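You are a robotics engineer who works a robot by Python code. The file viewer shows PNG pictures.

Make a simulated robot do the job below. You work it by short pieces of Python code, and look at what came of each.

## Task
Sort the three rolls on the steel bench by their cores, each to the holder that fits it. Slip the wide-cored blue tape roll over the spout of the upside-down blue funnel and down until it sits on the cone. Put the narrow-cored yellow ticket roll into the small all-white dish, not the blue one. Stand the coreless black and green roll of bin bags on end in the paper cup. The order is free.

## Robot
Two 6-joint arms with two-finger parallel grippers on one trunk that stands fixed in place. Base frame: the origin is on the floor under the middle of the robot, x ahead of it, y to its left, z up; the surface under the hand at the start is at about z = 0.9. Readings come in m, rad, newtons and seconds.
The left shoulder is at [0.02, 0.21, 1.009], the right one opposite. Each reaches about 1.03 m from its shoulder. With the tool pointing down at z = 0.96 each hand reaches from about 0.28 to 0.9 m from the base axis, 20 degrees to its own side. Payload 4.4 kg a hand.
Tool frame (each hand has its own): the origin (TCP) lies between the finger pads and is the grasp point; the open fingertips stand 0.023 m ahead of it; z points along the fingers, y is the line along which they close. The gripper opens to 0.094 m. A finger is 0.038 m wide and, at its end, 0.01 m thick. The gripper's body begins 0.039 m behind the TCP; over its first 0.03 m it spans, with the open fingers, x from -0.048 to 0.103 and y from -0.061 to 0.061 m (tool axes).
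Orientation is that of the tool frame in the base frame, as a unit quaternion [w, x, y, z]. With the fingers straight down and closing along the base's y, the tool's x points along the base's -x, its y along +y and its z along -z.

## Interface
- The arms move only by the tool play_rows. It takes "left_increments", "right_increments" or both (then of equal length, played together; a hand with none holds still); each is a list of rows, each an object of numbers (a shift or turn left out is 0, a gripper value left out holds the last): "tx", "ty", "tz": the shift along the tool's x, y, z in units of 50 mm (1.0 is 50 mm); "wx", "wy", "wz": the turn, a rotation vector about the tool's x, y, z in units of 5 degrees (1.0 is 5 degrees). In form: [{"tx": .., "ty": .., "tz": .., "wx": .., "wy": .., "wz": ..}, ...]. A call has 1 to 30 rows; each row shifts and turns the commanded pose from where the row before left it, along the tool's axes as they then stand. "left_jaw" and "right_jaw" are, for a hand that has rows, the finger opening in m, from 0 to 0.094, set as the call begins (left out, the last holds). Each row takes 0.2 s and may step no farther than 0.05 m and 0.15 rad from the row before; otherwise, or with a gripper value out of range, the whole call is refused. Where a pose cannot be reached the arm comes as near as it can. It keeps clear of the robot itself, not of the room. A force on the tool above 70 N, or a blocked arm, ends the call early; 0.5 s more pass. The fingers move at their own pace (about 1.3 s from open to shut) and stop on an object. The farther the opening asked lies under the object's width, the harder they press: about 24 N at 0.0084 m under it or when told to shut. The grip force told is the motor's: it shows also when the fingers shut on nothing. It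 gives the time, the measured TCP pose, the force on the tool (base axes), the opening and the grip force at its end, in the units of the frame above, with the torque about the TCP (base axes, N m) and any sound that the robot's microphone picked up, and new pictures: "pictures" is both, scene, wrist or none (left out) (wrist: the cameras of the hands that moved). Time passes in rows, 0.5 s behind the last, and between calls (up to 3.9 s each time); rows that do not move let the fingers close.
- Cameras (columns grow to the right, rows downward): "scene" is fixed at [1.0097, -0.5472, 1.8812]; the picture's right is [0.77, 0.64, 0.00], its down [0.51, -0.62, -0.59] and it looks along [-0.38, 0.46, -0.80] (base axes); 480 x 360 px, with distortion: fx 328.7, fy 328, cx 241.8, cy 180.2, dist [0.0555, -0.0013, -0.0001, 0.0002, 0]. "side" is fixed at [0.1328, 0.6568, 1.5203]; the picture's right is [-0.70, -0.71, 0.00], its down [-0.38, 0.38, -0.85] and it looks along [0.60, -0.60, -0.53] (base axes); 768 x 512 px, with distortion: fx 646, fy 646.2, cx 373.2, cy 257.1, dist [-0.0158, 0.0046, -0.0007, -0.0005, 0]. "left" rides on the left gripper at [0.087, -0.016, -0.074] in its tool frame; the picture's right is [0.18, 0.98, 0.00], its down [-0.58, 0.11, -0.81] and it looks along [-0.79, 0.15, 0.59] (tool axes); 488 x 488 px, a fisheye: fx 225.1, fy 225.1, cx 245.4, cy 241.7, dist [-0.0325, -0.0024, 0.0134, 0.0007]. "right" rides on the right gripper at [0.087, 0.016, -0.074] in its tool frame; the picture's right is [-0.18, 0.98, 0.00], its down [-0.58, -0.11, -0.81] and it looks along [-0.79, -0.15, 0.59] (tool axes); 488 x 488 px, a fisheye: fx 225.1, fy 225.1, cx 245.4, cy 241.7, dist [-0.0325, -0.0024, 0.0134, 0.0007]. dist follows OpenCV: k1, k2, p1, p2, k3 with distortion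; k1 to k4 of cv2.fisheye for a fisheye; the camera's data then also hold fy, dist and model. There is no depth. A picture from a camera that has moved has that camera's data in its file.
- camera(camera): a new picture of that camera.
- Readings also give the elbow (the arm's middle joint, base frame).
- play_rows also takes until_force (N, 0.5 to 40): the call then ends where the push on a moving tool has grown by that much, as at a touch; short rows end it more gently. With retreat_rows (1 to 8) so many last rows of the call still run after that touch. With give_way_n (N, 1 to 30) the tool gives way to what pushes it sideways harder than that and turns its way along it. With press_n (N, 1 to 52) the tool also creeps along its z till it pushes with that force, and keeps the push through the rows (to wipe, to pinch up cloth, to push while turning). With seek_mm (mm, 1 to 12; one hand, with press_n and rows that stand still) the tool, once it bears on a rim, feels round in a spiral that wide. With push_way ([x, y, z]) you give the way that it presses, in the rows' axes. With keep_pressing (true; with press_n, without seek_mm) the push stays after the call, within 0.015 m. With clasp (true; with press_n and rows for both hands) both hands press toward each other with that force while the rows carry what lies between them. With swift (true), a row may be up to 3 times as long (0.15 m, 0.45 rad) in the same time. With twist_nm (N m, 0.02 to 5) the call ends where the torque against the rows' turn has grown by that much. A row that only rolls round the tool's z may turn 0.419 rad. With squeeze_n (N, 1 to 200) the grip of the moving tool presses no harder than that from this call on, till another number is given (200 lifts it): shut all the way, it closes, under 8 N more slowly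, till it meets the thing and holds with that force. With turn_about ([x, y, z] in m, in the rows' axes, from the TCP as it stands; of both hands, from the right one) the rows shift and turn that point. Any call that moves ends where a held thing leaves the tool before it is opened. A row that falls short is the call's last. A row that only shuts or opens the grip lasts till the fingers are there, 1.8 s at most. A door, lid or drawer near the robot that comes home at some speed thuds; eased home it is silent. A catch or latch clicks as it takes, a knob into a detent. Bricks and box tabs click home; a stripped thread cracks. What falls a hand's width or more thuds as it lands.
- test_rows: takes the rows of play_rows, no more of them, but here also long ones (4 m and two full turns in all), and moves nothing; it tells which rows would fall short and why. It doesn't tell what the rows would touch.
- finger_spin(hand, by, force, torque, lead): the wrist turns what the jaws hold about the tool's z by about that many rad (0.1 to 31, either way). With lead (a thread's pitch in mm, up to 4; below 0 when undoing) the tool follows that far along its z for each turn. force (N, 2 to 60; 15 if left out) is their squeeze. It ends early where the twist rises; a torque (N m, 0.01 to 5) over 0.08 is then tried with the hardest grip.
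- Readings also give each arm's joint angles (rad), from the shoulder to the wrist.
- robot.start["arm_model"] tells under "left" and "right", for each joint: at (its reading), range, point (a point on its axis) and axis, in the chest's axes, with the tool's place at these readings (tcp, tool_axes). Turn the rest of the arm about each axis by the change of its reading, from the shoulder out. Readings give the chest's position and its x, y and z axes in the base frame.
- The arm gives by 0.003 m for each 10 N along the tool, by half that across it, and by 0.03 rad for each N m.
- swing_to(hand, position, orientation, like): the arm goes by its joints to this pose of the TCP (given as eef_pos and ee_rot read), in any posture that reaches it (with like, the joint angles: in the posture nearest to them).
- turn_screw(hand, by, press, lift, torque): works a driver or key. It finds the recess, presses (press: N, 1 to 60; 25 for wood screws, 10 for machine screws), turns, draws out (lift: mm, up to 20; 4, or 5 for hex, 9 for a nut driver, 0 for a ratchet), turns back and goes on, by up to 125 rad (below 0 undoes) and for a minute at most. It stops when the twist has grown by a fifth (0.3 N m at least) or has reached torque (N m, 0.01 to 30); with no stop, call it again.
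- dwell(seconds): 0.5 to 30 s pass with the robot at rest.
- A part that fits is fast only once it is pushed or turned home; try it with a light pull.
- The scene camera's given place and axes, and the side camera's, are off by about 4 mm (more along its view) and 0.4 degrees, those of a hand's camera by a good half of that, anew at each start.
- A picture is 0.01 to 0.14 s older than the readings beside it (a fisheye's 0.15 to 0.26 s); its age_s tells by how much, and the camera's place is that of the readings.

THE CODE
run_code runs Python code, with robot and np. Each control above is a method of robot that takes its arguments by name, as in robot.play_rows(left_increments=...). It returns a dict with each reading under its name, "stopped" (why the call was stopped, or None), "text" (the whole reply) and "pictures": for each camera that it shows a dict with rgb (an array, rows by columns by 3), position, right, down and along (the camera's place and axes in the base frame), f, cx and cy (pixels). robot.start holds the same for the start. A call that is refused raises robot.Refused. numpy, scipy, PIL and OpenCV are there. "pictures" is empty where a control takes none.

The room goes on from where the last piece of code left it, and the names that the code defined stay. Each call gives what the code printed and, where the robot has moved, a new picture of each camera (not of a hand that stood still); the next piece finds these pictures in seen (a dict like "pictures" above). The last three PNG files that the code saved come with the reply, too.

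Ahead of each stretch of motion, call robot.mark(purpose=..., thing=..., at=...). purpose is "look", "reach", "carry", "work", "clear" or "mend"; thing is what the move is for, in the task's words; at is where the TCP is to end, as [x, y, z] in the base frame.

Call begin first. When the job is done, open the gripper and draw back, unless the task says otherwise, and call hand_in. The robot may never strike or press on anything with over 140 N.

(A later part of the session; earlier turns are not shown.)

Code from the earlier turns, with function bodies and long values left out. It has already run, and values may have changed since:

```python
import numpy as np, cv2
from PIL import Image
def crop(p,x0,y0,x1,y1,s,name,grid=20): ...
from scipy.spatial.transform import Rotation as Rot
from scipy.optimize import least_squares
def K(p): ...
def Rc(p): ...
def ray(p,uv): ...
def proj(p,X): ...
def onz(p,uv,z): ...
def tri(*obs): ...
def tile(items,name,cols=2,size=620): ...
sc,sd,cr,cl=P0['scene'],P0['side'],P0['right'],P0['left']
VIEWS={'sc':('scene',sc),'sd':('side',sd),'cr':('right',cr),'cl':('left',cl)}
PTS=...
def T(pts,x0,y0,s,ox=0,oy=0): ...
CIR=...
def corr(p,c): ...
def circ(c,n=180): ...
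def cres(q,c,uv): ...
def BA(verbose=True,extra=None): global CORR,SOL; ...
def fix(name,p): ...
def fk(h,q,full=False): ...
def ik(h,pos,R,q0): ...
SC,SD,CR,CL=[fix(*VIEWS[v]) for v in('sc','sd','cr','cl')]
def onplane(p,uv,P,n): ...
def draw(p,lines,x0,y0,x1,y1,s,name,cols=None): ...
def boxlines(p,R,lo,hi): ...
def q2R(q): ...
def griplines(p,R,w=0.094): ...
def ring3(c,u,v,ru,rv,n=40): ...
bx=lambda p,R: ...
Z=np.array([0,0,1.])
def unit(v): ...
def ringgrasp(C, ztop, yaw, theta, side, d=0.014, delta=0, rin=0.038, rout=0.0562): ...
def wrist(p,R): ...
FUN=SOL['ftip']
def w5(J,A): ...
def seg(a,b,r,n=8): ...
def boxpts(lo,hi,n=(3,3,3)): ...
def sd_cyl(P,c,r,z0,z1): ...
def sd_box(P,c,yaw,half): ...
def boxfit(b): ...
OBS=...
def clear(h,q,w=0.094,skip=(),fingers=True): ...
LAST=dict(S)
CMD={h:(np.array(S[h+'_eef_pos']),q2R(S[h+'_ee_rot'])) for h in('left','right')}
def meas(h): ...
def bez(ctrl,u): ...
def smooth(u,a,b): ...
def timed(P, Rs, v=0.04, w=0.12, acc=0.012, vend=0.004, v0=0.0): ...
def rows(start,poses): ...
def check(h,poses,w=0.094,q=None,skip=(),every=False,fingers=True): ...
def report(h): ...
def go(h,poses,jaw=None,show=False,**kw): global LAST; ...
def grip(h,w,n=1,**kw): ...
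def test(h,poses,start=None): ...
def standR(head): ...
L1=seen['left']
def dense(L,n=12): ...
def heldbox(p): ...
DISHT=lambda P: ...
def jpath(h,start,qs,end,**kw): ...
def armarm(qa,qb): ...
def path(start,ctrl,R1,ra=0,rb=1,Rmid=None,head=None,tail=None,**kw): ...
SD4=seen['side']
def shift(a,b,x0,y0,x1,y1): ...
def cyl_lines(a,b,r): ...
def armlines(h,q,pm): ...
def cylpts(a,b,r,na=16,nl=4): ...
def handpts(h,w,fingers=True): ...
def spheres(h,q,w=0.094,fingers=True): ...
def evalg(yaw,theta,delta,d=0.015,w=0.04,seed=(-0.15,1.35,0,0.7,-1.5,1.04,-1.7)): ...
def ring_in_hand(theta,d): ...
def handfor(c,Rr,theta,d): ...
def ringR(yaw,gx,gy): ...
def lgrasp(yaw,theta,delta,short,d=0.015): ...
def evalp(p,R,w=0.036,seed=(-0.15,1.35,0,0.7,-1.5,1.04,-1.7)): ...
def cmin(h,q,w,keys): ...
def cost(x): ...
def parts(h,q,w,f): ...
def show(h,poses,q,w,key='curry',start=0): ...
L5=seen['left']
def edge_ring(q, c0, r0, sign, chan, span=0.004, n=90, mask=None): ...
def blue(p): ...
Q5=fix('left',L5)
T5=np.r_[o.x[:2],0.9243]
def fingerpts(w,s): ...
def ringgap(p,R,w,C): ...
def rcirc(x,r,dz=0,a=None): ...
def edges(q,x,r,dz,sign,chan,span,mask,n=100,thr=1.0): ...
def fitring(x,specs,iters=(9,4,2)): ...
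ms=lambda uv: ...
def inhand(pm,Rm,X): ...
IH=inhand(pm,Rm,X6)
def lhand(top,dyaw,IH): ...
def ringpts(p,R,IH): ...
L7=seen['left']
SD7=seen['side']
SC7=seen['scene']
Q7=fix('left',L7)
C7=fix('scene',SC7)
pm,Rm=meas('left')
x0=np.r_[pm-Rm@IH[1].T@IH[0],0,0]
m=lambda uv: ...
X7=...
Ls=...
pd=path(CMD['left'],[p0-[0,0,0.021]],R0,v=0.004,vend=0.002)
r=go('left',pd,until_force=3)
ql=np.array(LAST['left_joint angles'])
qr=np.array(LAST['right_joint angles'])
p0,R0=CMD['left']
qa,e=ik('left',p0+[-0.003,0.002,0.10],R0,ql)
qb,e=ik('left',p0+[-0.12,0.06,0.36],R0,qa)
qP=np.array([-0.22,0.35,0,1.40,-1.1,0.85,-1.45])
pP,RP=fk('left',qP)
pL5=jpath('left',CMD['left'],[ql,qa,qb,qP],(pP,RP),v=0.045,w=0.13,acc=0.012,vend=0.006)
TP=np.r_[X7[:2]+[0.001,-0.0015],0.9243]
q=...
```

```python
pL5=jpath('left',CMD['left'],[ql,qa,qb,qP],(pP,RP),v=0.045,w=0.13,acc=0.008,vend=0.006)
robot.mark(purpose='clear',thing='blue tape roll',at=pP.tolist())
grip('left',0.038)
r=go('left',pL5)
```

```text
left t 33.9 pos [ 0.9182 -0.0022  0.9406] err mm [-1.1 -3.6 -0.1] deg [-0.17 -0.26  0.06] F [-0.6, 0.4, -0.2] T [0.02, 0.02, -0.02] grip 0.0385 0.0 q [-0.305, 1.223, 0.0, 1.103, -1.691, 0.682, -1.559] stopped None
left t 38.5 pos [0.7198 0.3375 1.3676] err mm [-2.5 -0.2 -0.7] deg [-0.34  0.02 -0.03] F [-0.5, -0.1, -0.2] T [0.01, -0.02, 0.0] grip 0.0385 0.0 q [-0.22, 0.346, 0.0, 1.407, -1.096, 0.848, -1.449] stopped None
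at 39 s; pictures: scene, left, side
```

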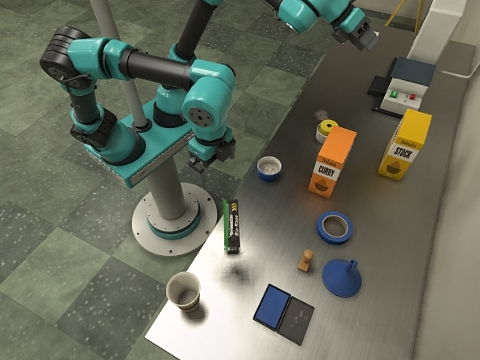

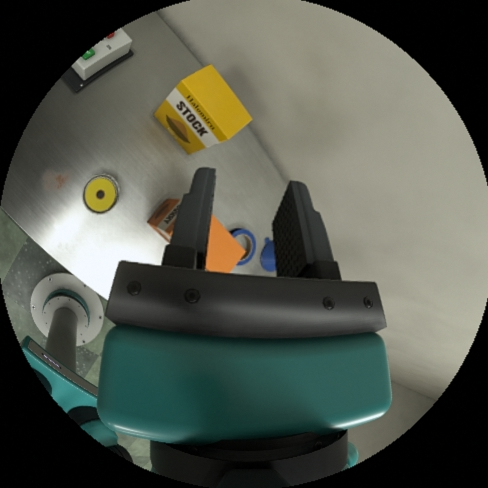

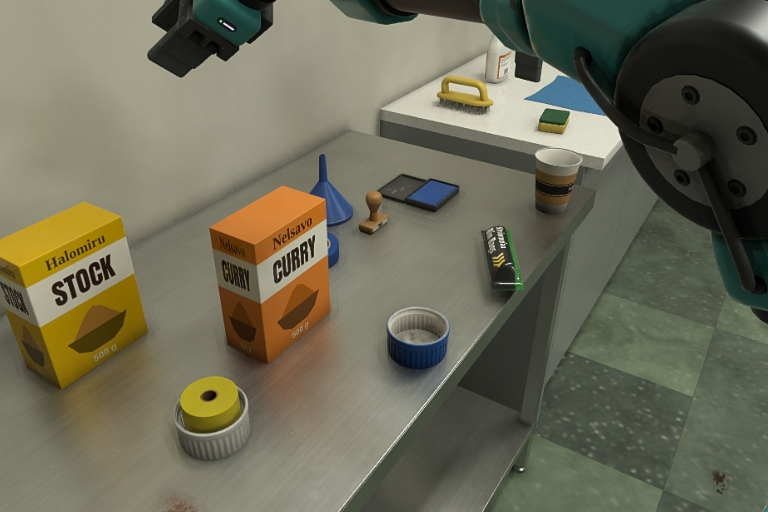

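```python
SC8=seen['scene']; SD8=seen['side']; C8=fix('scene',SC8)
print('shifts',shift(SD4,SD8,268,232,320,286),shift(sd,SD8,355,188,392,238),shift(sc,SC8,318,256,365,300))
def flatring(q,p,c):
    for sp in(0.008,0.005):
        e=edge_ring(q,c,0.0415,1,blue(p),sp); o=least_squares(lambda x:cres(q,np.r_[x[:2],0.9243,x[2]],e),[*c[:2],0.04],loss='soft_l1',f_scale=0.3); c=np.r_[o.x[:2],0.9243]
    print(o.x.round(4),len(e)); return c
c0=flatring(SC,sc,T5); c1=flatring(C8,SC8,TP); TP2=c1+(T5-c0); print('tape',TP2,TP)
TP2=(TP2+TP)/2
THR=54; DR=0.014
PG,RG=ringgrasp(TP2,0.9243,np.radians(-5),THR,-1,d=DR)
qr=np.array(LAST['right_joint angles']); qG,e=ik('right',PG,RG,[-0.26,1.16,0,1.23,-1.89,0.51,-1.29])
qb,e=ik('right',PG+[0,0,0.07],RG,qG); qa,e=ik('right',PG+[-0.02,-0.02,0.15],RG,qb); print(qG.round(2),qb.round(2),qa.round(2))
pR1=jpath('right',CMD['right'],[qr,(qr+qa)/2,qa,qb,qG],(PG,RG),v=0.04,w=0.14,acc=0.012,vend=0.003)
q=qr; ql=np.array(LAST['left_joint angles'])
for i,(p,R) in enumerate(pR1):
    q,e=ik('right',p,R,q); print(i,p.round(3),q.round(2),{k:v for k,v in clear('right',q,0.042).items() if v<0.05},round(armarm(ql,q),3),np.round([g for g in ringgap(p,R,0.042,TP2) if g],4).tolist())
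test('right',pR1)
```

```text
shifts (array([ 0.01, -0.01], dtype=float32), 1.0) (array([0.02, 0.07], dtype=float32), 0.997) (array([-0.01,  0.02], dtype=float32), 1.0)
[0.9218 0.2489 0.0413] 90
[0.9132 0.0462 0.0418] 90
tape [0.91379887 0.04700656 0.9243    ] [0.91663569 0.04590861 0.9243    ]
[-0.26  1.16  0.    1.23 -1.89  0.51 -1.29] [-0.31  1.09  0.    1.2  -1.68  0.53 -1.49] [-0.34  0.96  0.    1.26 -1.53  0.55 -1.64]
0 [ 0.634 -0.197  1.261] [-0.36  0.48  0.    1.26 -0.34  1.53  0.37] {} 0.274 []
1 [ 0.644 -0.197  1.256] [-0.36  0.5   0.    1.26 -0.38  1.5   0.31] {} 0.27 []
2 [ 0.659 -0.196  1.249] [-0.36  0.52  0.    1.26 -0.43  1.46  0.22] {} 0.264 []
3 [ 0.677 -0.195  1.241] [-0.36  0.54  0.    1.26 -0.49  1.41  0.12] {} 0.256 []
4 [ 0.694 -0.193  1.233] [-0.36  0.57  0.    1.26 -0.55  1.36  0.02] {} 0.25 []
5 [ 0.711 -0.191  1.226] [-0.36  0.59  0.    1.26 -0.61  1.31 -0.08] {} 0.244 []
6 [ 0.727 -0.188  1.219] [-0.36  0.61  0.    1.26 -0.67  1.26 -0.18] {} 0.24 []
7 [ 0.742 -0.183  1.212] [-0.36  0.64  0.    1.26 -0.73  1.21 -0.27] {} 0.237 []
8 [ 0.757 -0.178  1.205] [-0.35  0.66  0.    1.26 -0.79  1.17 -0.37] {} 0.236 []
9 [ 0.772 -0.172  1.198] [-0.35  0.68  0.    1.26 -0.84  1.12 -0.46] {} 0.236 []
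10 [ 0.785 -0.166  1.191] [-0.35  0.71  0.    1.25 -0.9   1.08 -0.55] {} 0.238 []
11 [ 0.799 -0.158  1.184] [-0.35  0.73  0.    1.25 -0.95  1.03 -0.63] {} 0.24 []
12 [ 0.812 -0.149  1.176] [-0.35  0.75  0.    1.25 -1.01  0.99 -0.72] {} 0.245 []
13 [ 0.824 -0.14   1.167] [-0.35  0.78  0.    1.25 -1.07  0.95 -0.8 ] {} 0.251 []
14 [ 0.836 -0.129  1.158] [-0.34  0.8   0.    1.25 -1.12  0.9  -0.89] {} 0.258 []
15 [ 0.847 -0.118  1.149] [-0.34  0.83  0.    1.25 -1.18  0.86 -0.97] {} 0.266 []
16 [ 0.857 -0.106  1.138] [-0.34  0.85  0.    1.25 -1.24  0.82 -1.04] {} 0.272 []
17 [ 0.867 -0.093  1.125] [-0.34  0.88  0.    1.25 -1.3   0.77 -1.12] {} 0.278 []
18 [ 0.876 -0.079  1.112] [-0.33  0.91  0.    1.24 -1.36  0.73 -1.19] {} 0.285 []
19 [ 0.884 -0.065  1.096] [-0.33  0.94  0.    1.24 -1.42  0.69 -1.26] {} 0.291 []
20 [ 0.892 -0.049  1.077] [-0.32  0.97  0.    1.24 -1.49  0.65 -1.32] {} 0.294 []
21 [ 0.899 -0.033  1.053] [-0.32  1.01  0.    1.23 -1.57  0.6  -1.38] {} 0.298 []
22 [ 0.904 -0.017  1.025] [-0.3   1.05  0.    1.23 -1.66  0.56 -1.41] {} 0.305 []
23 [ 0.907 -0.007  0.997] [-0.29  1.09  0.    1.22 -1.73  0.54 -1.4 ] {} 0.315 []
24 [ 0.909 -0.002  0.974] [-0.28  1.12  0.    1.22 -1.79  0.52 -1.37] {'table': 0.047} 0.316 []
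25 [0.909 0.    0.957] [-0.27  1.14  0.    1.22 -1.84  0.52 -1.34] {'table': 0.029, 'stamp': 0.047} 0.316 []
26 [0.909 0.001 0.945] [-0.26  1.15  0.    1.23 -1.87  0.51 -1.31] {'table': 0.017, 'stamp': 0.046} 0.317 [[0.0667, 0.0774, 0.9173], [0.0147, 0.0266, 0.9173]]
27 [0.908 0.001 0.939] [-0.26  1.16  0.    1.23 -1.89  0.51 -1.29] {'table': 0.011, 'stamp': 0.045} 0.317 [[0.0666, 0.0778, 0.9114], [0.0146, 0.0281, 0.9114]]
every row is in reach
at 39 s; pictures: scene, side
```

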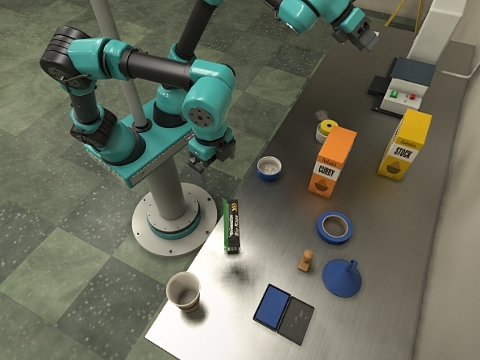

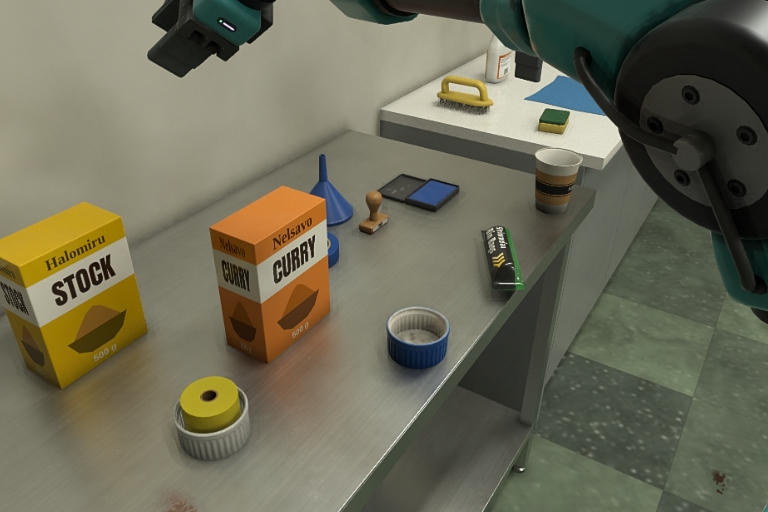

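```python
robot.mark(purpose='reach',thing='blue tape roll',at=PG.tolist())
r=go('right',pR1,jaw=0.042)
```

```text
right t 44.6 pos [0.9079 0.0022 0.9382] err mm [-0.5  0.9 -1. ] deg [-0.07 -0.2   0.08] F [0.2, -0.1, -0.4] T [-0.01, 0.0, 0.01] grip 0.0423 0.0 q [-0.26, 1.157, 0.0, 1.229, -1.897, 0.515, -1.281] stopped None
at 45 s; pictures: scene, right, side
```

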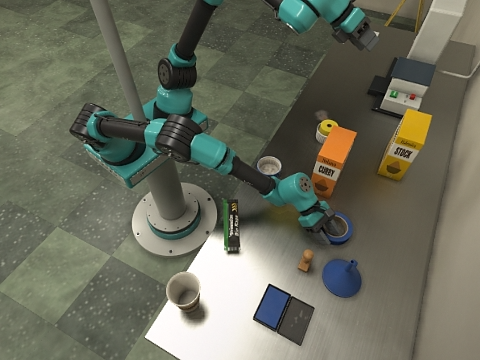

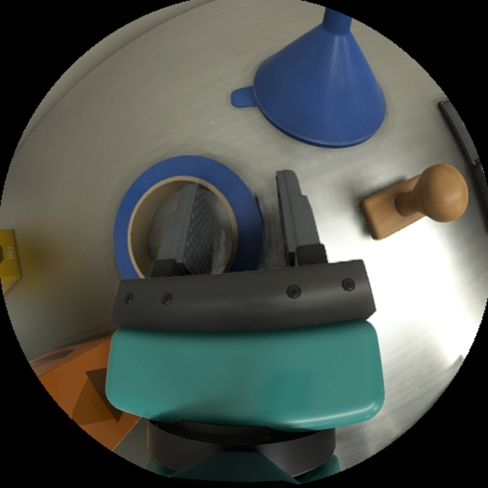

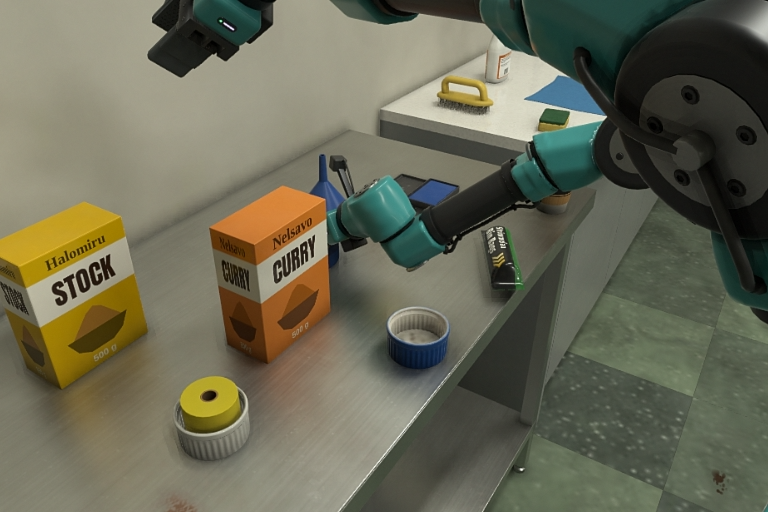

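```python
R9=seen['right']; Q9=fix('right',R9); p,R=meas('right')
Ls=[circ([*TP2,0.0562]),circ([*TP2,0.0415]),circ([*TP2[:2],0.8997,0.038]),circ(SOL['funB']),circ([*FUN[:2],0.9715,0.008]),np.array([0.9045,-0.1118,0.9616])]+[dense(l) for l in griplines(p,R,0.0423)[:2]]
draw(Q9,Ls,100,0,480,300,3.4,'a.png');
draw(R9,Ls,100,0,480,300,3.4,'b.png');
```

```text
at 45 s; pictures: a.png, b.png
```

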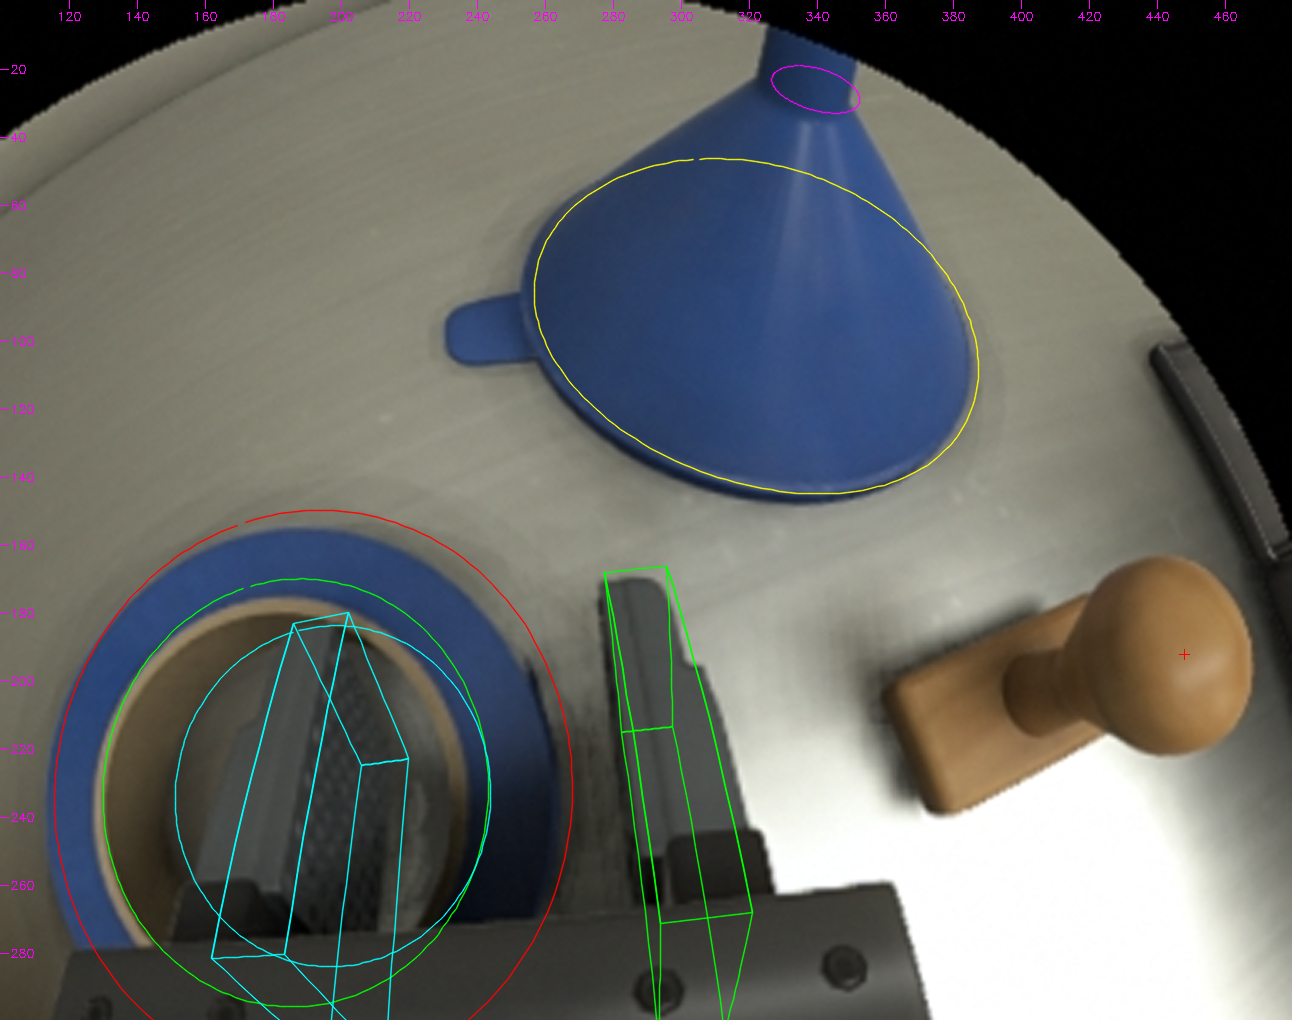

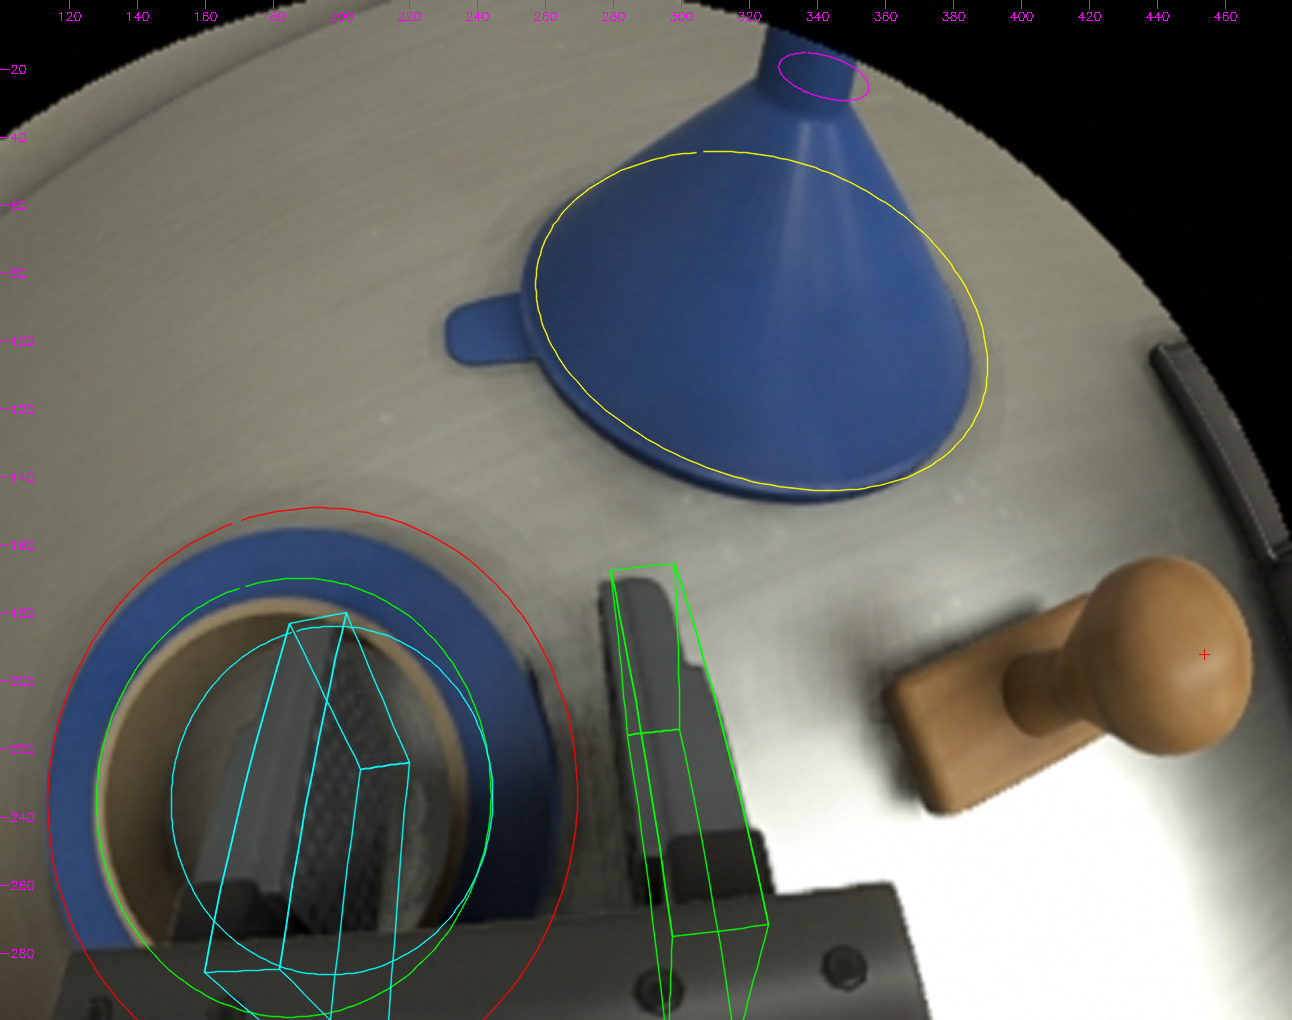

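```python
r=grip('right',0.004)
```

```text
right t 45.3 pos [0.9078 0.0023 0.9383] err mm [-0.6  1.  -0.9] deg [-0.07 -0.2   0.08] F [0.7, 0.8, 0.4] T [-0.03, 0.01, 0.04] grip 0.0193 23.6 q [-0.26, 1.157, 0.0, 1.229, -1.897, 0.515, -1.281] stopped None
at 45 s; pictures: scene, right, side
```

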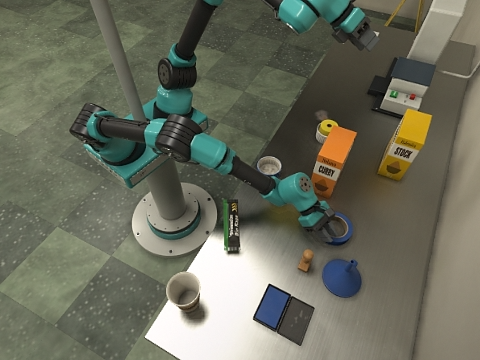

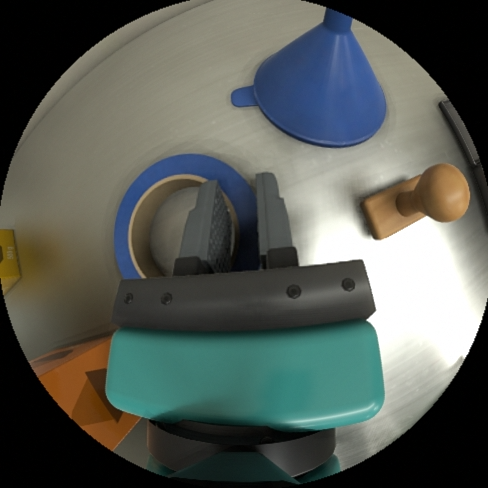

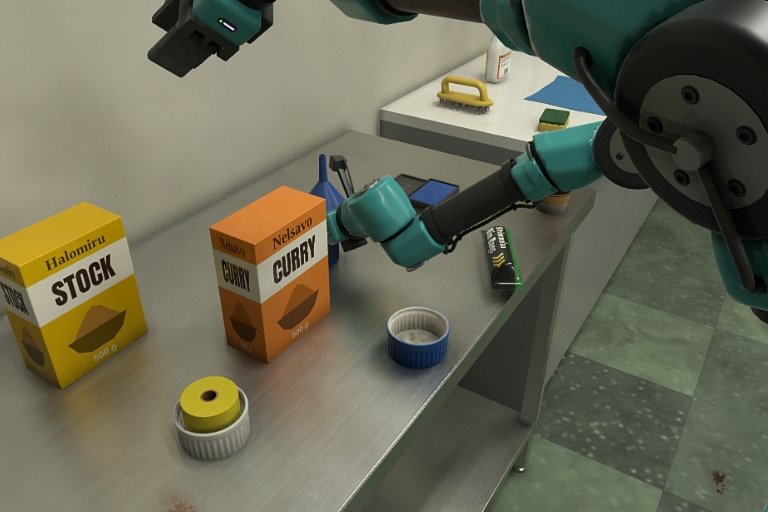

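```python
R10=seen['right']
VIEWS.update({'r9':('right',R9),'l7':('left',L7),'l5':('left',L5),'l1':('left',L1),'sc8':('scene',SC8)})
PTS['ball']={'sc':(307.7,253.8),'sd':(373.5,198.5),'cr':(301.5,198.8),'r9':(443.0,192.4),'l7':(413.3,297.7)}
PTS['neck']={'r9':(336,26.9),'l7':(412.8,117.5),'sd':(322.9,180.3)}
PTS['tick']['l1']=(248.9,214.6)
PTS['ftip']['cr']=(316.2,246)
CIR['funG']=dict(init=[1.015,-0.082,0.9,0.056],obs={'r9':T([(600,437),(700,487),(800,503),(880,490)],100,0,3.4),'l7':T([(733,285),(787,393),(865,463),(935,485)],85,70,3.3)})
e5=edge_ring(Q5,T5,0.0415,1,blue(L5),0.004,n=24,mask=lambda uv:uv[1]<240 and not(160<uv[0]<218 and uv[1]>162))
CIR['core1']=dict(init=[*T5,0.0415],obs={'l5':e5,'sc':edge_ring(SC,c0,0.0415,1,blue(sc),0.005,n=12)})
cc=TP2+[-0.003,0.002,0]
CIR['core2']=dict(init=[*cc,0.0415],obs={'r9':edge_ring(Q9,cc,0.0415,1,blue(R9),0.004,n=24,mask=lambda uv:uv[1]<262 and uv[0]<225),'sc8':edge_ring(C8,c1,0.0415,1,blue(SC8),0.005,n=12)})
def extra(s,C,Q):
    return np.r_[(s['neck']-s['ftip'])[:2]/0.0004,(s['funG'][:2]-s['ftip'][:2])/0.0004,(s['funG'][2]-s['cBmm'][2])/0.0005,(s['core1']-s['core2'])[2:]/0.0002,(s['core1'][:3]-s['tapeO'][:3])/0.0003]
CORR_old=dict(CORR); SOL_old=dict(SOL)
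BA(extra=extra)
```

```text
rms 0.6801073649739461
scene [1.2 0.4 1.6] [ 0.11 -0.16 -0.29]
side [-3.4 -0.1  8.6] [ 0.02 -0.2   0.02]
right [ 3.7 -0.7 -5. ] [0.24 0.14 0.08]
left [-1.4  0.2  2.5] [-0.07  0.01 -0.25]
tick [0.7375 0.0178 0.9594]
ftip [ 1.0135 -0.0822  1.0248]
b1 [ 0.5642 -0.1085  0.9264]
b2 [ 0.6023 -0.0737  0.9237]
b3 [ 0.7285 -0.2141  0.9238]
b4 [ 0.6912 -0.2477  0.9226]
cTmp [0.7327 0.2727 1.0991]
cTpp [0.8089 0.29   1.099 ]
cTpm [0.8397 0.1451 1.0993]
cTmm [0.7626 0.1292 1.0992]
cBmm [0.7626 0.1292 0.9012]
cBmp [0.7327 0.2727 0.9013]
sTmp [0.8881 0.4998 1.0991]
sTpp [0.9647 0.5167 1.099 ]
sTpm [0.9956 0.3715 1.0991]
sTmm [0.9189 0.355  1.0986]
sBmm [0.9188 0.3552 0.9009]
sBmp [0.8881 0.4998 0.9012]
ball [ 0.9052 -0.1112  0.9612]
neck [ 1.0135 -0.0824  0.9725]
cup [ 0.7077 -0.4223  1.0128  0.045 ]
dish [0.6742 0.3961 0.9471 0.0445]
tapeO [0.921  0.2485 0.9254 0.0559]
tapeI [0.921  0.2485 0.9255 0.0391]
tickT [0.7375 0.0179 0.9595 0.0343]
funB [ 1.0136 -0.0821  0.9048  0.0572]
funG [ 1.0135 -0.0821  0.9011  0.0564]
core1 [0.921  0.2485 0.9254 0.0408]
core2 [0.913  0.0468 0.9254 0.041 ]
at 45 s; pictures: none, as the robot has not moved
```

```python
SC,SD=fix('scene',sc),fix('side',sd); Q9=fix('right',R9); Q7=fix('left',L7); Q10=fix('right',R10)
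FUN=SOL['ftip'].copy(); ZT=0.9008; BALL=SOL['ball']
def raymin(q,uv,x):
    d=ray(q,uv); t=np.linspace(0.05,0.4,1400) if q['model']=='fisheye' else np.linspace(0.9,1.6,2800); X=q['position']+np.outer(t,d)
    v=np.hypot(*(X[:,:2]-FUN[:2]).T)-x[1]*(x[0]-X[:,2]); return v.min()
sil=[(Q9,uv) for uv in T([(620,169),(700,114),(890,178),(935,262)],100,0,3.4)]+[(Q7,uv) for uv in T([(930,101),(1020,116),(1102,260),(1094,340)],85,70,3.3)]+[(SD,uv) for uv in T([(1020,945),(1100,1030),(825,948)],280,145,620/90,620,620)]
o=least_squares(lambda x:[raymin(q,uv,x) for q,uv in sil],[0.983,0.76]); CONE=o.x; print('cone',CONE,(o.fun*1000).round(1),'seat z',CONE[0]-0.038/CONE[1])
rb=np.linalg.norm(BALL-Q9['position'])*np.sin(np.arccos(ray(Q9,T([(1168,557)],100,0,3.4)[0])@ray(Q9,T([(1168,755)],100,0,3.4)[0]))/2); print('ball r',rb)
OBS['stamp']=lambda P:np.minimum(np.linalg.norm(P[:,:3]-BALL,axis=1)-rb-P[:,3],sd_cyl(P,BALL,0.035,0.9,0.92))
OBS['spout']=lambda P:sd_cyl(P,FUN,0.008,0.9,1.025)
def sd_cone(P): return (np.hypot(P[:,0]-FUN[0],P[:,1]-FUN[1])-CONE[1]*(CONE[0]-P[:,2]))/np.hypot(1,CONE[1])
def sd_fun(P): return np.minimum(np.where(P[:,2]<0.975,sd_cone(P),1),sd_cyl(np.c_[P[:,:3],np.zeros(len(P))],FUN,0.008,0.9,1.025))
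c=SOL['core2'][:3]; m10=lambda uv:uv[1]<262 and uv[0]<232 and not(190<uv[0]<226 and uv[1]>178)
e=edge_ring(Q10,c,0.041,1,blue(R10),0.004,mask=m10); o=least_squares(lambda x:cres(Q10,np.r_[x[:2],c[2],0.041],e),c[:2],loss='soft_l1',f_scale=0.3); X10=np.r_[o.x,c[2],0,0]; print(X10,np.std(o.fun))
pm,Rm=meas('right'); IHR=inhand(pm,Rm,X10); print('ring in tool',((X10[:3]-pm)@Rm).round(4),np.round(ringgap(pm,Rm,0.022,X10[:3]),4))
dense_back=np.vstack([boxpts((-.048,-.017,-.088),(-.048,.017,-.049),(1,12,14)),boxpts((-.027,-.047,-.092),(-.027,.047,-.039),(1,20,12))])
def relpose(x):
    # x: top centre dx,dy,z ; yaw, tilt about x, tilt about y (deg)
    Rr=ringR(x[3],x[4],x[5]); return np.r_[FUN[:2]+x[:2],x[2]]+Rr@IHR[0],Rr@IHR[1]
FI=boxpts((-.018,0,-0.039),(.018,-.010,0.0225),(13,2,20))
def relinfo(x,w=0.027,seed=(-0.15,1.3,0,0.7,-1.3,0.45,-2.0)):
    p,R=relpose(x); q,e=ik('right',p,R,seed); B=dense_back@R.T+p
    H=handpts('right',w,False)@R.T+p
    return dict(elbow=q[3],e=e,ring=sd_fun(ringpts(p,R,IHR)).min(),fing=sd_fun((FI+[0,-w/2,0])@R.T+p).min(),stamp=OBS['stamp'](np.c_[B,np.zeros(len(B))]).min(),body=sd_fun(H).min()),q
for yaw in(-4,0,4):
  for ty in(0,-3):
    for dx,dy in((-0.002,-0.002),):
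      for z in(0.966,0.970):
        inf,q=relinfo(np.array([dx,dy,z,yaw,0,ty])); print(yaw,ty,z,{k:round(float(v),4) for k,v in inf.items()})
```

```text
cone [0.98337874 0.72838607] [-0.1 -0.  -1.2 -0.8  1.2  0.3  0.5  1.6 -1.2 -0.7  0.3] seat z 0.9312086006072738
ball r 0.015432247287321293
[0.91410134 0.04623611 0.92541509 0.         0.        ] 0.32769340711629696
ring in tool [-0.009  -0.0443  0.0095] [[0.0553 0.0672 0.9106]
 [0.0233 0.0369 0.9105]]
-4 0 0.966 {'elbow': 0.5794, 'e': 0.0, 'ring': 0.0038, 'fing': -0.0001, 'stamp': 0.0085, 'body': 0.012}
-4 0 0.97 {'elbow': 0.5681, 'e': 0.0, 'ring': 0.0061, 'fing': 0.0023, 'stamp': 0.0117, 'body': 0.0123}
-4 -3 0.966 {'elbow': 0.7216, 'e': 0.0, 'ring': 0.0044, 'fing': -0.0, 'stamp': 0.004, 'body': 0.015}
-4 -3 0.97 {'elbow': 0.716, 'e': 0.0, 'ring': 0.0067, 'fing': 0.0023, 'stamp': 0.0074, 'body': 0.015}
0 0 0.966 {'elbow': 0.535, 'e': 0.0, 'ring': 0.0038, 'fing': -0.0002, 'stamp': 0.0101, 'body': 0.0122}
0 0 0.97 {'elbow': 0.5201, 'e': 0.0, 'ring': 0.0061, 'fing': 0.0021, 'stamp': 0.0133, 'body': 0.0124}
0 -3 0.966 {'elbow': 0.7061, 'e': 0.0, 'ring': 0.0044, 'fing': -0.0, 'stamp': 0.0056, 'body': 0.0152}
0 -3 0.97 {'elbow': 0.6996, 'e': 0.0, 'ring': 0.0067, 'fing': 0.0023, 'stamp': 0.009, 'body': 0.0152}
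4 0 0.966 {'elbow': 0.3546, 'e': 0.0, 'ring': 0.0038, 'fing': -0.0003, 'stamp': 0.0114, 'body': 0.0123}
4 0 0.97 {'elbow': 0.3539, 'e': 0.0004, 'ring': 0.0061, 'fing': 0.002, 'stamp': 0.0147, 'body': 0.0126}
4 -3 0.966 {'elbow': 0.6637, 'e': 0.0, 'ring': 0.0044, 'fing': -0.0001, 'stamp': 0.007, 'body': 0.0153}
4 -3 0.97 {'elbow': 0.655, 'e': 0.0, 'ring': 0.0067, 'fing': 0.0023, 'stamp': 0.0103, 'body': 0.0154}
at 45 s; pictures: none, as the robot has not moved
```

```python
XTOP=np.array([-0.009,-0.002,1.063,-3,0,-6]); pT,RT=relpose(XTOP)
p0=CMD['right'][0]; qr=np.array(LAST['right_joint angles'])
pR2=path(CMD['right'],[p0+[0,0,0.10],np.array([0.925,-0.04,1.095]),pT+[-0.025,0.03,0.012],pT],RT,0.1,0.8,v=0.024,w=0.1,acc=0.006,vend=0.003)
def trace(poses,q,w=0.022):
    for i,(p,R) in enumerate(poses):
        q,e=ik('right',p,R,q); rp=ringpts(p,R,IHR); H=handpts('right',w)@R.T+p; B=dense_back@R.T+p
        print(i,p.round(3),q[3:].round(2),round(e,4),'ring-funnel',sd_fun(rp).min().round(3),'hand-funnel',sd_fun(H).min().round(3),'stamp',OBS['stamp'](np.c_[B,np.zeros(len(B))]).min().round(3),{k:v for k,v in clear('right',q,w,skip=('spout',)).items() if v<0.04})
    return q
qT=trace(pR2,qr); test('right',pR2)
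XREL=np.array([-0.002,-0.003,0.9665,-1,0,-1.5]); pF,RF=relpose(XREL)
trace(path((pT,RT),[(pT+pF)/2+[-0.001,0,0],pF],RF,v=0.014,vend=0.003),qT);
```

```text
0 [0.908 0.001 0.946] [ 1.23 -1.87  0.51 -1.31] 0.0 ring-funnel 0.041 hand-funnel 0.056 stamp 0.057 {'table': 0.018}
1 [0.909 0.001 0.959] [ 1.22 -1.83  0.51 -1.34] 0.0 ring-funnel 0.048 hand-funnel 0.063 stamp 0.063 {'table': 0.031}
2 [ 0.909 -0.001  0.978] [ 1.22 -1.78  0.52 -1.4 ] 0.0 ring-funnel 0.057 hand-funnel 0.073 stamp 0.068 {}
3 [ 0.912 -0.006  1.   ] [ 1.2  -1.71  0.52 -1.47] 0.0 ring-funnel 0.067 hand-funnel 0.083 stamp 0.072 {}
4 [ 0.915 -0.013  1.023] [ 1.18 -1.66  0.52 -1.52] 0.0 ring-funnel 0.081 hand-funnel 0.077 stamp 0.078 {}
5 [ 0.921 -0.024  1.043] [ 1.16 -1.63  0.52 -1.57] 0.0 ring-funnel 0.069 hand-funnel 0.07 stamp 0.085 {}
6 [ 0.929 -0.038  1.06 ] [ 1.12 -1.61  0.52 -1.6 ] 0.0 ring-funnel 0.052 hand-funnel 0.066 stamp 0.091 {}
7 [ 0.94  -0.055  1.073] [ 1.08 -1.59  0.51 -1.63] 0.0 ring-funnel 0.034 hand-funnel 0.06 stamp 0.096 {}
8 [ 0.952 -0.072  1.08 ] [ 1.03 -1.57  0.5  -1.67] 0.0 ring-funnel 0.024 hand-funnel 0.053 stamp 0.093 {}
9 [ 0.963 -0.088  1.082] [ 0.97 -1.53  0.49 -1.73] 0.0 ring-funnel 0.024 hand-funnel 0.043 stamp 0.09 {}
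10 [ 0.973 -0.101  1.082] [ 0.91 -1.47  0.48 -1.8 ] 0.0 ring-funnel 0.023 hand-funnel 0.036 stamp 0.088 {}
11 [ 0.981 -0.111  1.08 ] [ 0.85 -1.41  0.48 -1.88] 0.0 ring-funnel 0.022 hand-funnel 0.031 stamp 0.086 {}
12 [ 0.987 -0.119  1.078] [ 0.8  -1.35  0.48 -1.95] 0.0 ring-funnel 0.025 hand-funnel 0.03 stamp 0.085 {}
13 [ 0.992 -0.124  1.076] [ 0.75 -1.3   0.48 -2.  ] 0.0 ring-funnel 0.028 hand-funnel 0.029 stamp 0.085 {}
14 [ 0.995 -0.128  1.075] [ 0.72 -1.27  0.48 -2.04] 0.0 ring-funnel 0.029 hand-funnel 0.03 stamp 0.084 {}
every row is in reach
0 [ 0.995 -0.128  1.065] [ 0.72 -1.27  0.48 -2.04] 0.0 ring-funnel 0.025 hand-funnel 0.023 stamp 0.076 {}
1 [ 0.997 -0.128  1.052] [ 0.72 -1.27  0.47 -2.04] 0.0 ring-funnel 0.024 hand-funnel 0.018 stamp 0.063 {}
2 [ 0.998 -0.128  1.038] [ 0.72 -1.27  0.46 -2.05] 0.0 ring-funnel 0.023 hand-funnel 0.018 stamp 0.052 {}
3 [ 0.999 -0.128  1.024] [ 0.71 -1.26  0.46 -2.06] 0.0 ring-funnel 0.024 hand-funnel 0.016 stamp 0.041 {}
4 [ 1.001 -0.129  1.01 ] [ 0.7  -1.24  0.45 -2.08] 0.0 ring-funnel 0.022 hand-funnel 0.015 stamp 0.03 {'stamp': 0.031}
5 [ 1.002 -0.129  0.997] [ 0.68 -1.22  0.45 -2.1 ] 0.0 ring-funnel 0.014 hand-funnel 0.013 stamp 0.02 {'stamp': 0.021}
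6 [ 1.003 -0.129  0.985] [ 0.66 -1.19  0.45 -2.13] 0.0 ring-funnel 0.007 hand-funnel 0.006 stamp 0.012 {'stamp': 0.013}
7 [ 1.004 -0.129  0.979] [ 0.65 -1.18  0.45 -2.15] 0.0 ring-funnel 0.004 hand-funnel 0.003 stamp 0.008 {'stamp': 0.009}
at 45 s; pictures: scene, side
```

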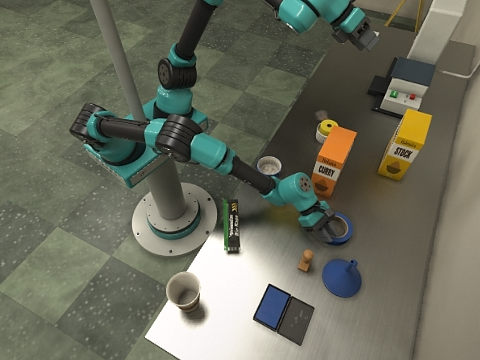

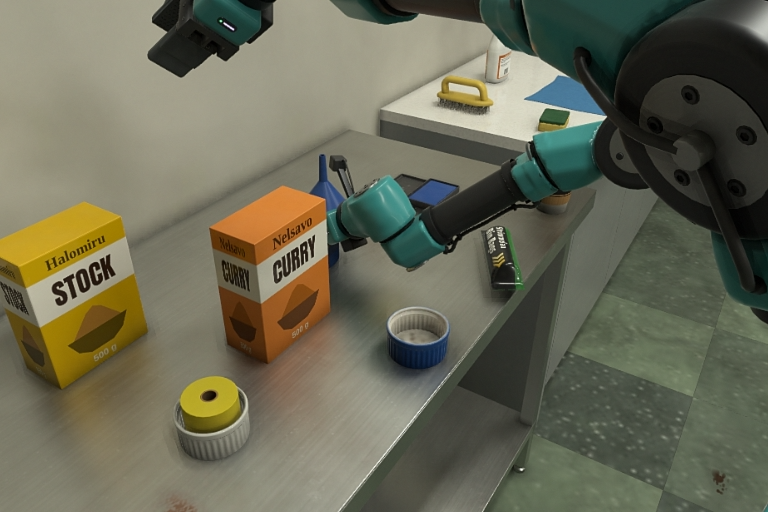

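```python
robot.mark(purpose='carry',thing='blue tape roll',at=pF.tolist())
r=go('right',pR2)
```

```text
right t 48.7 pos [ 0.9949 -0.1273  1.0737] err mm [ 0.3  0.5 -1.2] deg [ 0.02 -0.13 -0.14] F [-0.2, 1.6, -0.2] T [-0.06, 0.0, -0.03] grip 0.0189 23.8 q [-0.204, 1.199, 0.0, 0.717, -1.274, 0.485, -2.035] stopped None
at 49 s; pictures: scene, right, side
```

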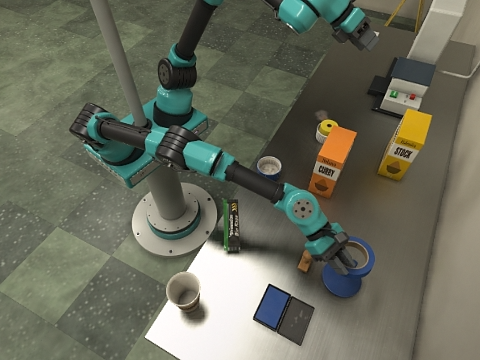

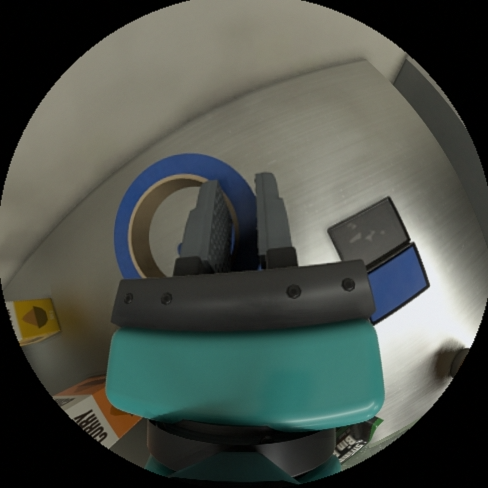

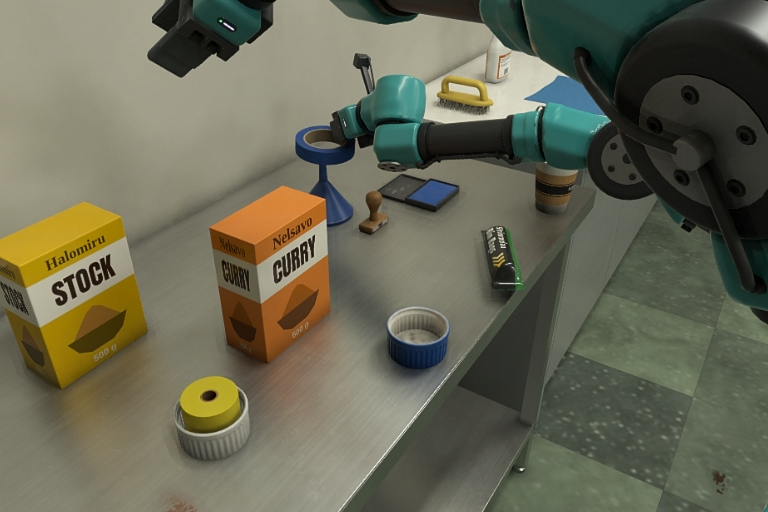

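```python
R11=seen['right']; SD11=seen['side']; SC11=seen['scene']; Q11=fix('right',R11); S11=fix('side',SD11); C11=fix('scene',SC11)
pm,Rm=meas('right'); Rr=Rm@IHR[1].T; nrm=Rr[:,2]; x0=np.r_[pm-Rr@IHR[0],np.cross(Z,nrm)[:2]]; print('expected',x0[:3].round(4),np.degrees(x0[3:]).round(1))
print('in-hand shift px',shift(R10,R11,118,158,200,200))
X11=fitring(x0,[(Q11,0.041,0,1,blue(R11),m10,1),(Q11,0.056,0,-1,blue(R11),lambda uv:m10(uv) and uv[0]<222,1),(S11,0.041,0,1,blue(SD11),lambda uv:uv[0]<328,0.6),(S11,0.056,-0.0245,-1,blue(SD11),lambda uv:uv[1]>156 and not(315<uv[0]<330) and uv[0]<350,0.6),(C11,0.041,0,1,blue(SC11),lambda uv:uv[0]>356,0.5)],(4,3,2))
Ls=[rcirc(X11,0.056),rcirc(X11,0.038),rcirc(X11,0.056,-0.0245),np.array([FUN,[*FUN[:2],0.9]]),BALL]
i1=draw(S11,Ls,280,95,420,245,5,None); i2=draw(C11,Ls,295,220,385,316,750/96,None); Image.fromarray(np.hstack([i1,i2[:750]])).save('a.png')
draw(Q11,Ls+[rcirc(X11,0.038,-0.0245)],100,140,320,300,4.5,'b.png');
```

```text
expected [ 1.0049 -0.0838  1.0618] [ 0.  -6.1]
in-hand shift px (array([ 0.29, -0.79], dtype=float32), 0.809)
ring [ 1.0048 -0.0819  1.061 ] tilt [ 1.3 -6.5] n [43, 39, 56, 26, 44] med 0.34
at 49 s; pictures: a.png, b.png
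```

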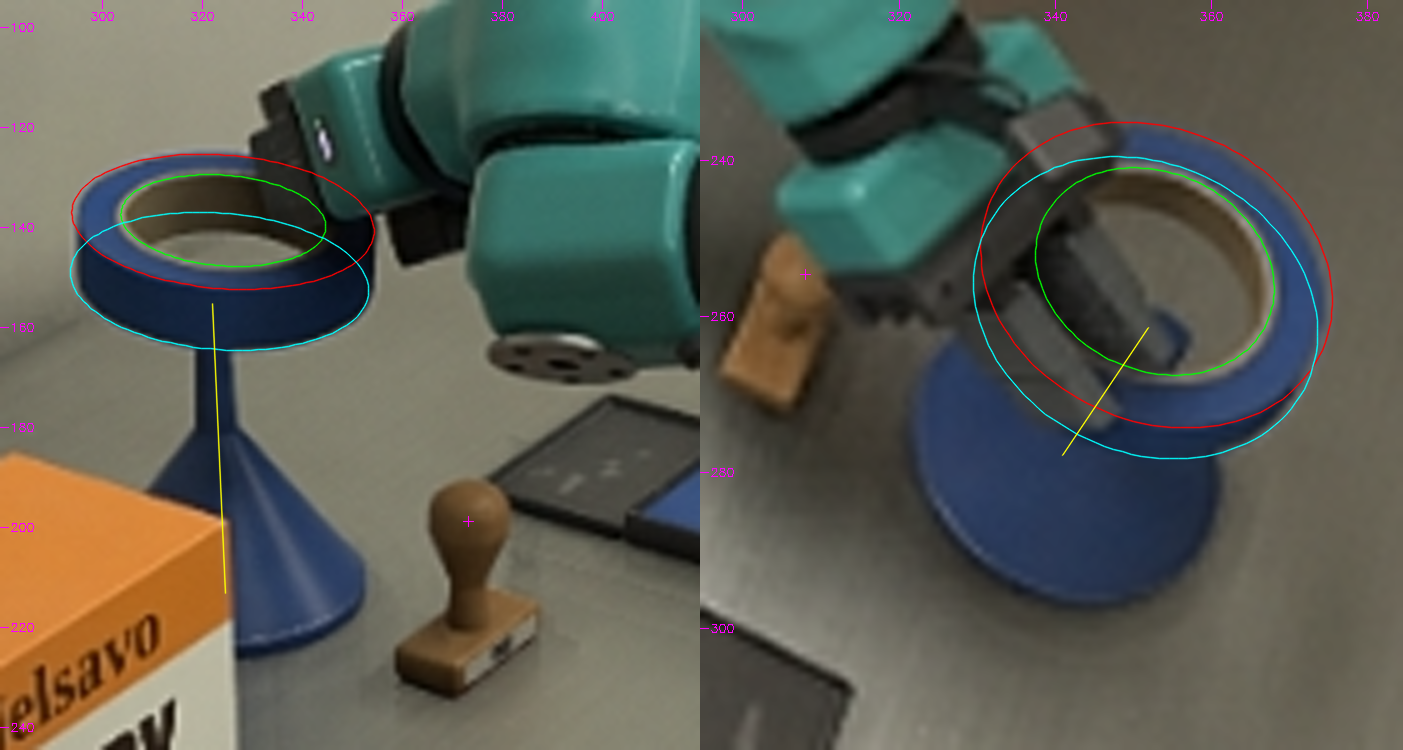

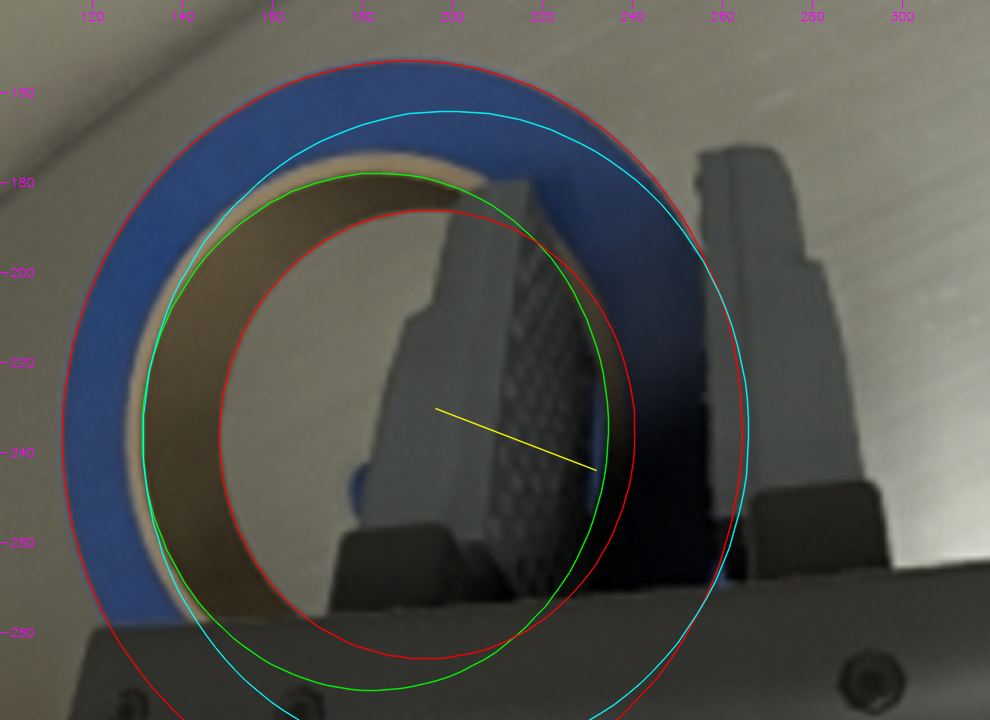

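```python
Xa=X11.copy(); Xa[3:]=(X11[3:]+x0[3:])/2; Xa[:3]=X11[:3]*0.7+x0[:3]*0.3
RrA=Rot.from_rotvec([Xa[3],Xa[4],0]).as_matrix(); Rh=RrA.T@Rm
# express in a ring frame whose yaw is that of the first grasp
ang=np.arctan2(IHR[1][1,2],IHR[1][0,2])-np.arctan2(Rh[1,2],Rh[0,2]); Rz=Rot.from_euler('z',ang).as_matrix()
IHR=(Rz@RrA.T@(pm-Xa[:3]),Rz@Rh); print(IHR[0].round(4))
XREL=np.array([-0.0015,-0.0025,0.9655,0,0,-1.2]); print({k:round(float(v),4) for k,v in relinfo(XREL)[0].items()})
pF,RF=relpose(XREL); pF=pF+[0,-0.0005,0.001]
pd=path(CMD['right'],[(pT+pF)/2+[-0.001,0,0],pF],RF,v=0.013,acc=0.004,vend=0.002)
trace(pd[-3:],np.array(LAST['right_joint angles']))
r=go('right',pd)
```

```text
[-0.0057 -0.0451  0.014 ]
{'elbow': 0.5909, 'e': 0.0, 'ring': 0.0037, 'fing': 0.0017, 'stamp': 0.0095, 'body': 0.0125}
0 [ 1.005 -0.13   0.988] [ 0.61 -1.11  0.46 -2.24] 0.0 ring-funnel 0.008 hand-funnel 0.009 stamp 0.015 {'stamp': 0.016}
1 [ 1.006 -0.13   0.983] [ 0.6  -1.09  0.46 -2.26] 0.0 ring-funnel 0.006 hand-funnel 0.006 stamp 0.012 {'stamp': 0.013}
2 [ 1.006 -0.13   0.98 ] [ 0.59 -1.08  0.47 -2.27] 0.0 ring-funnel 0.004 hand-funnel 0.005 stamp 0.01 {'stamp': 0.011}
right t 51.2 pos [ 1.0056 -0.1292  0.9785] err mm [-0.4  1.2 -1.9] deg [0.   0.22 0.24] F [-0.5, -0.3, -1.5] T [-0.1, 0.0, 0.02] grip 0.0189 23.9 q [-0.171, 1.339, 0.0, 0.586, -1.072, 0.468, -2.283] stopped None
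at 51 s; pictures: scene, right, side
```

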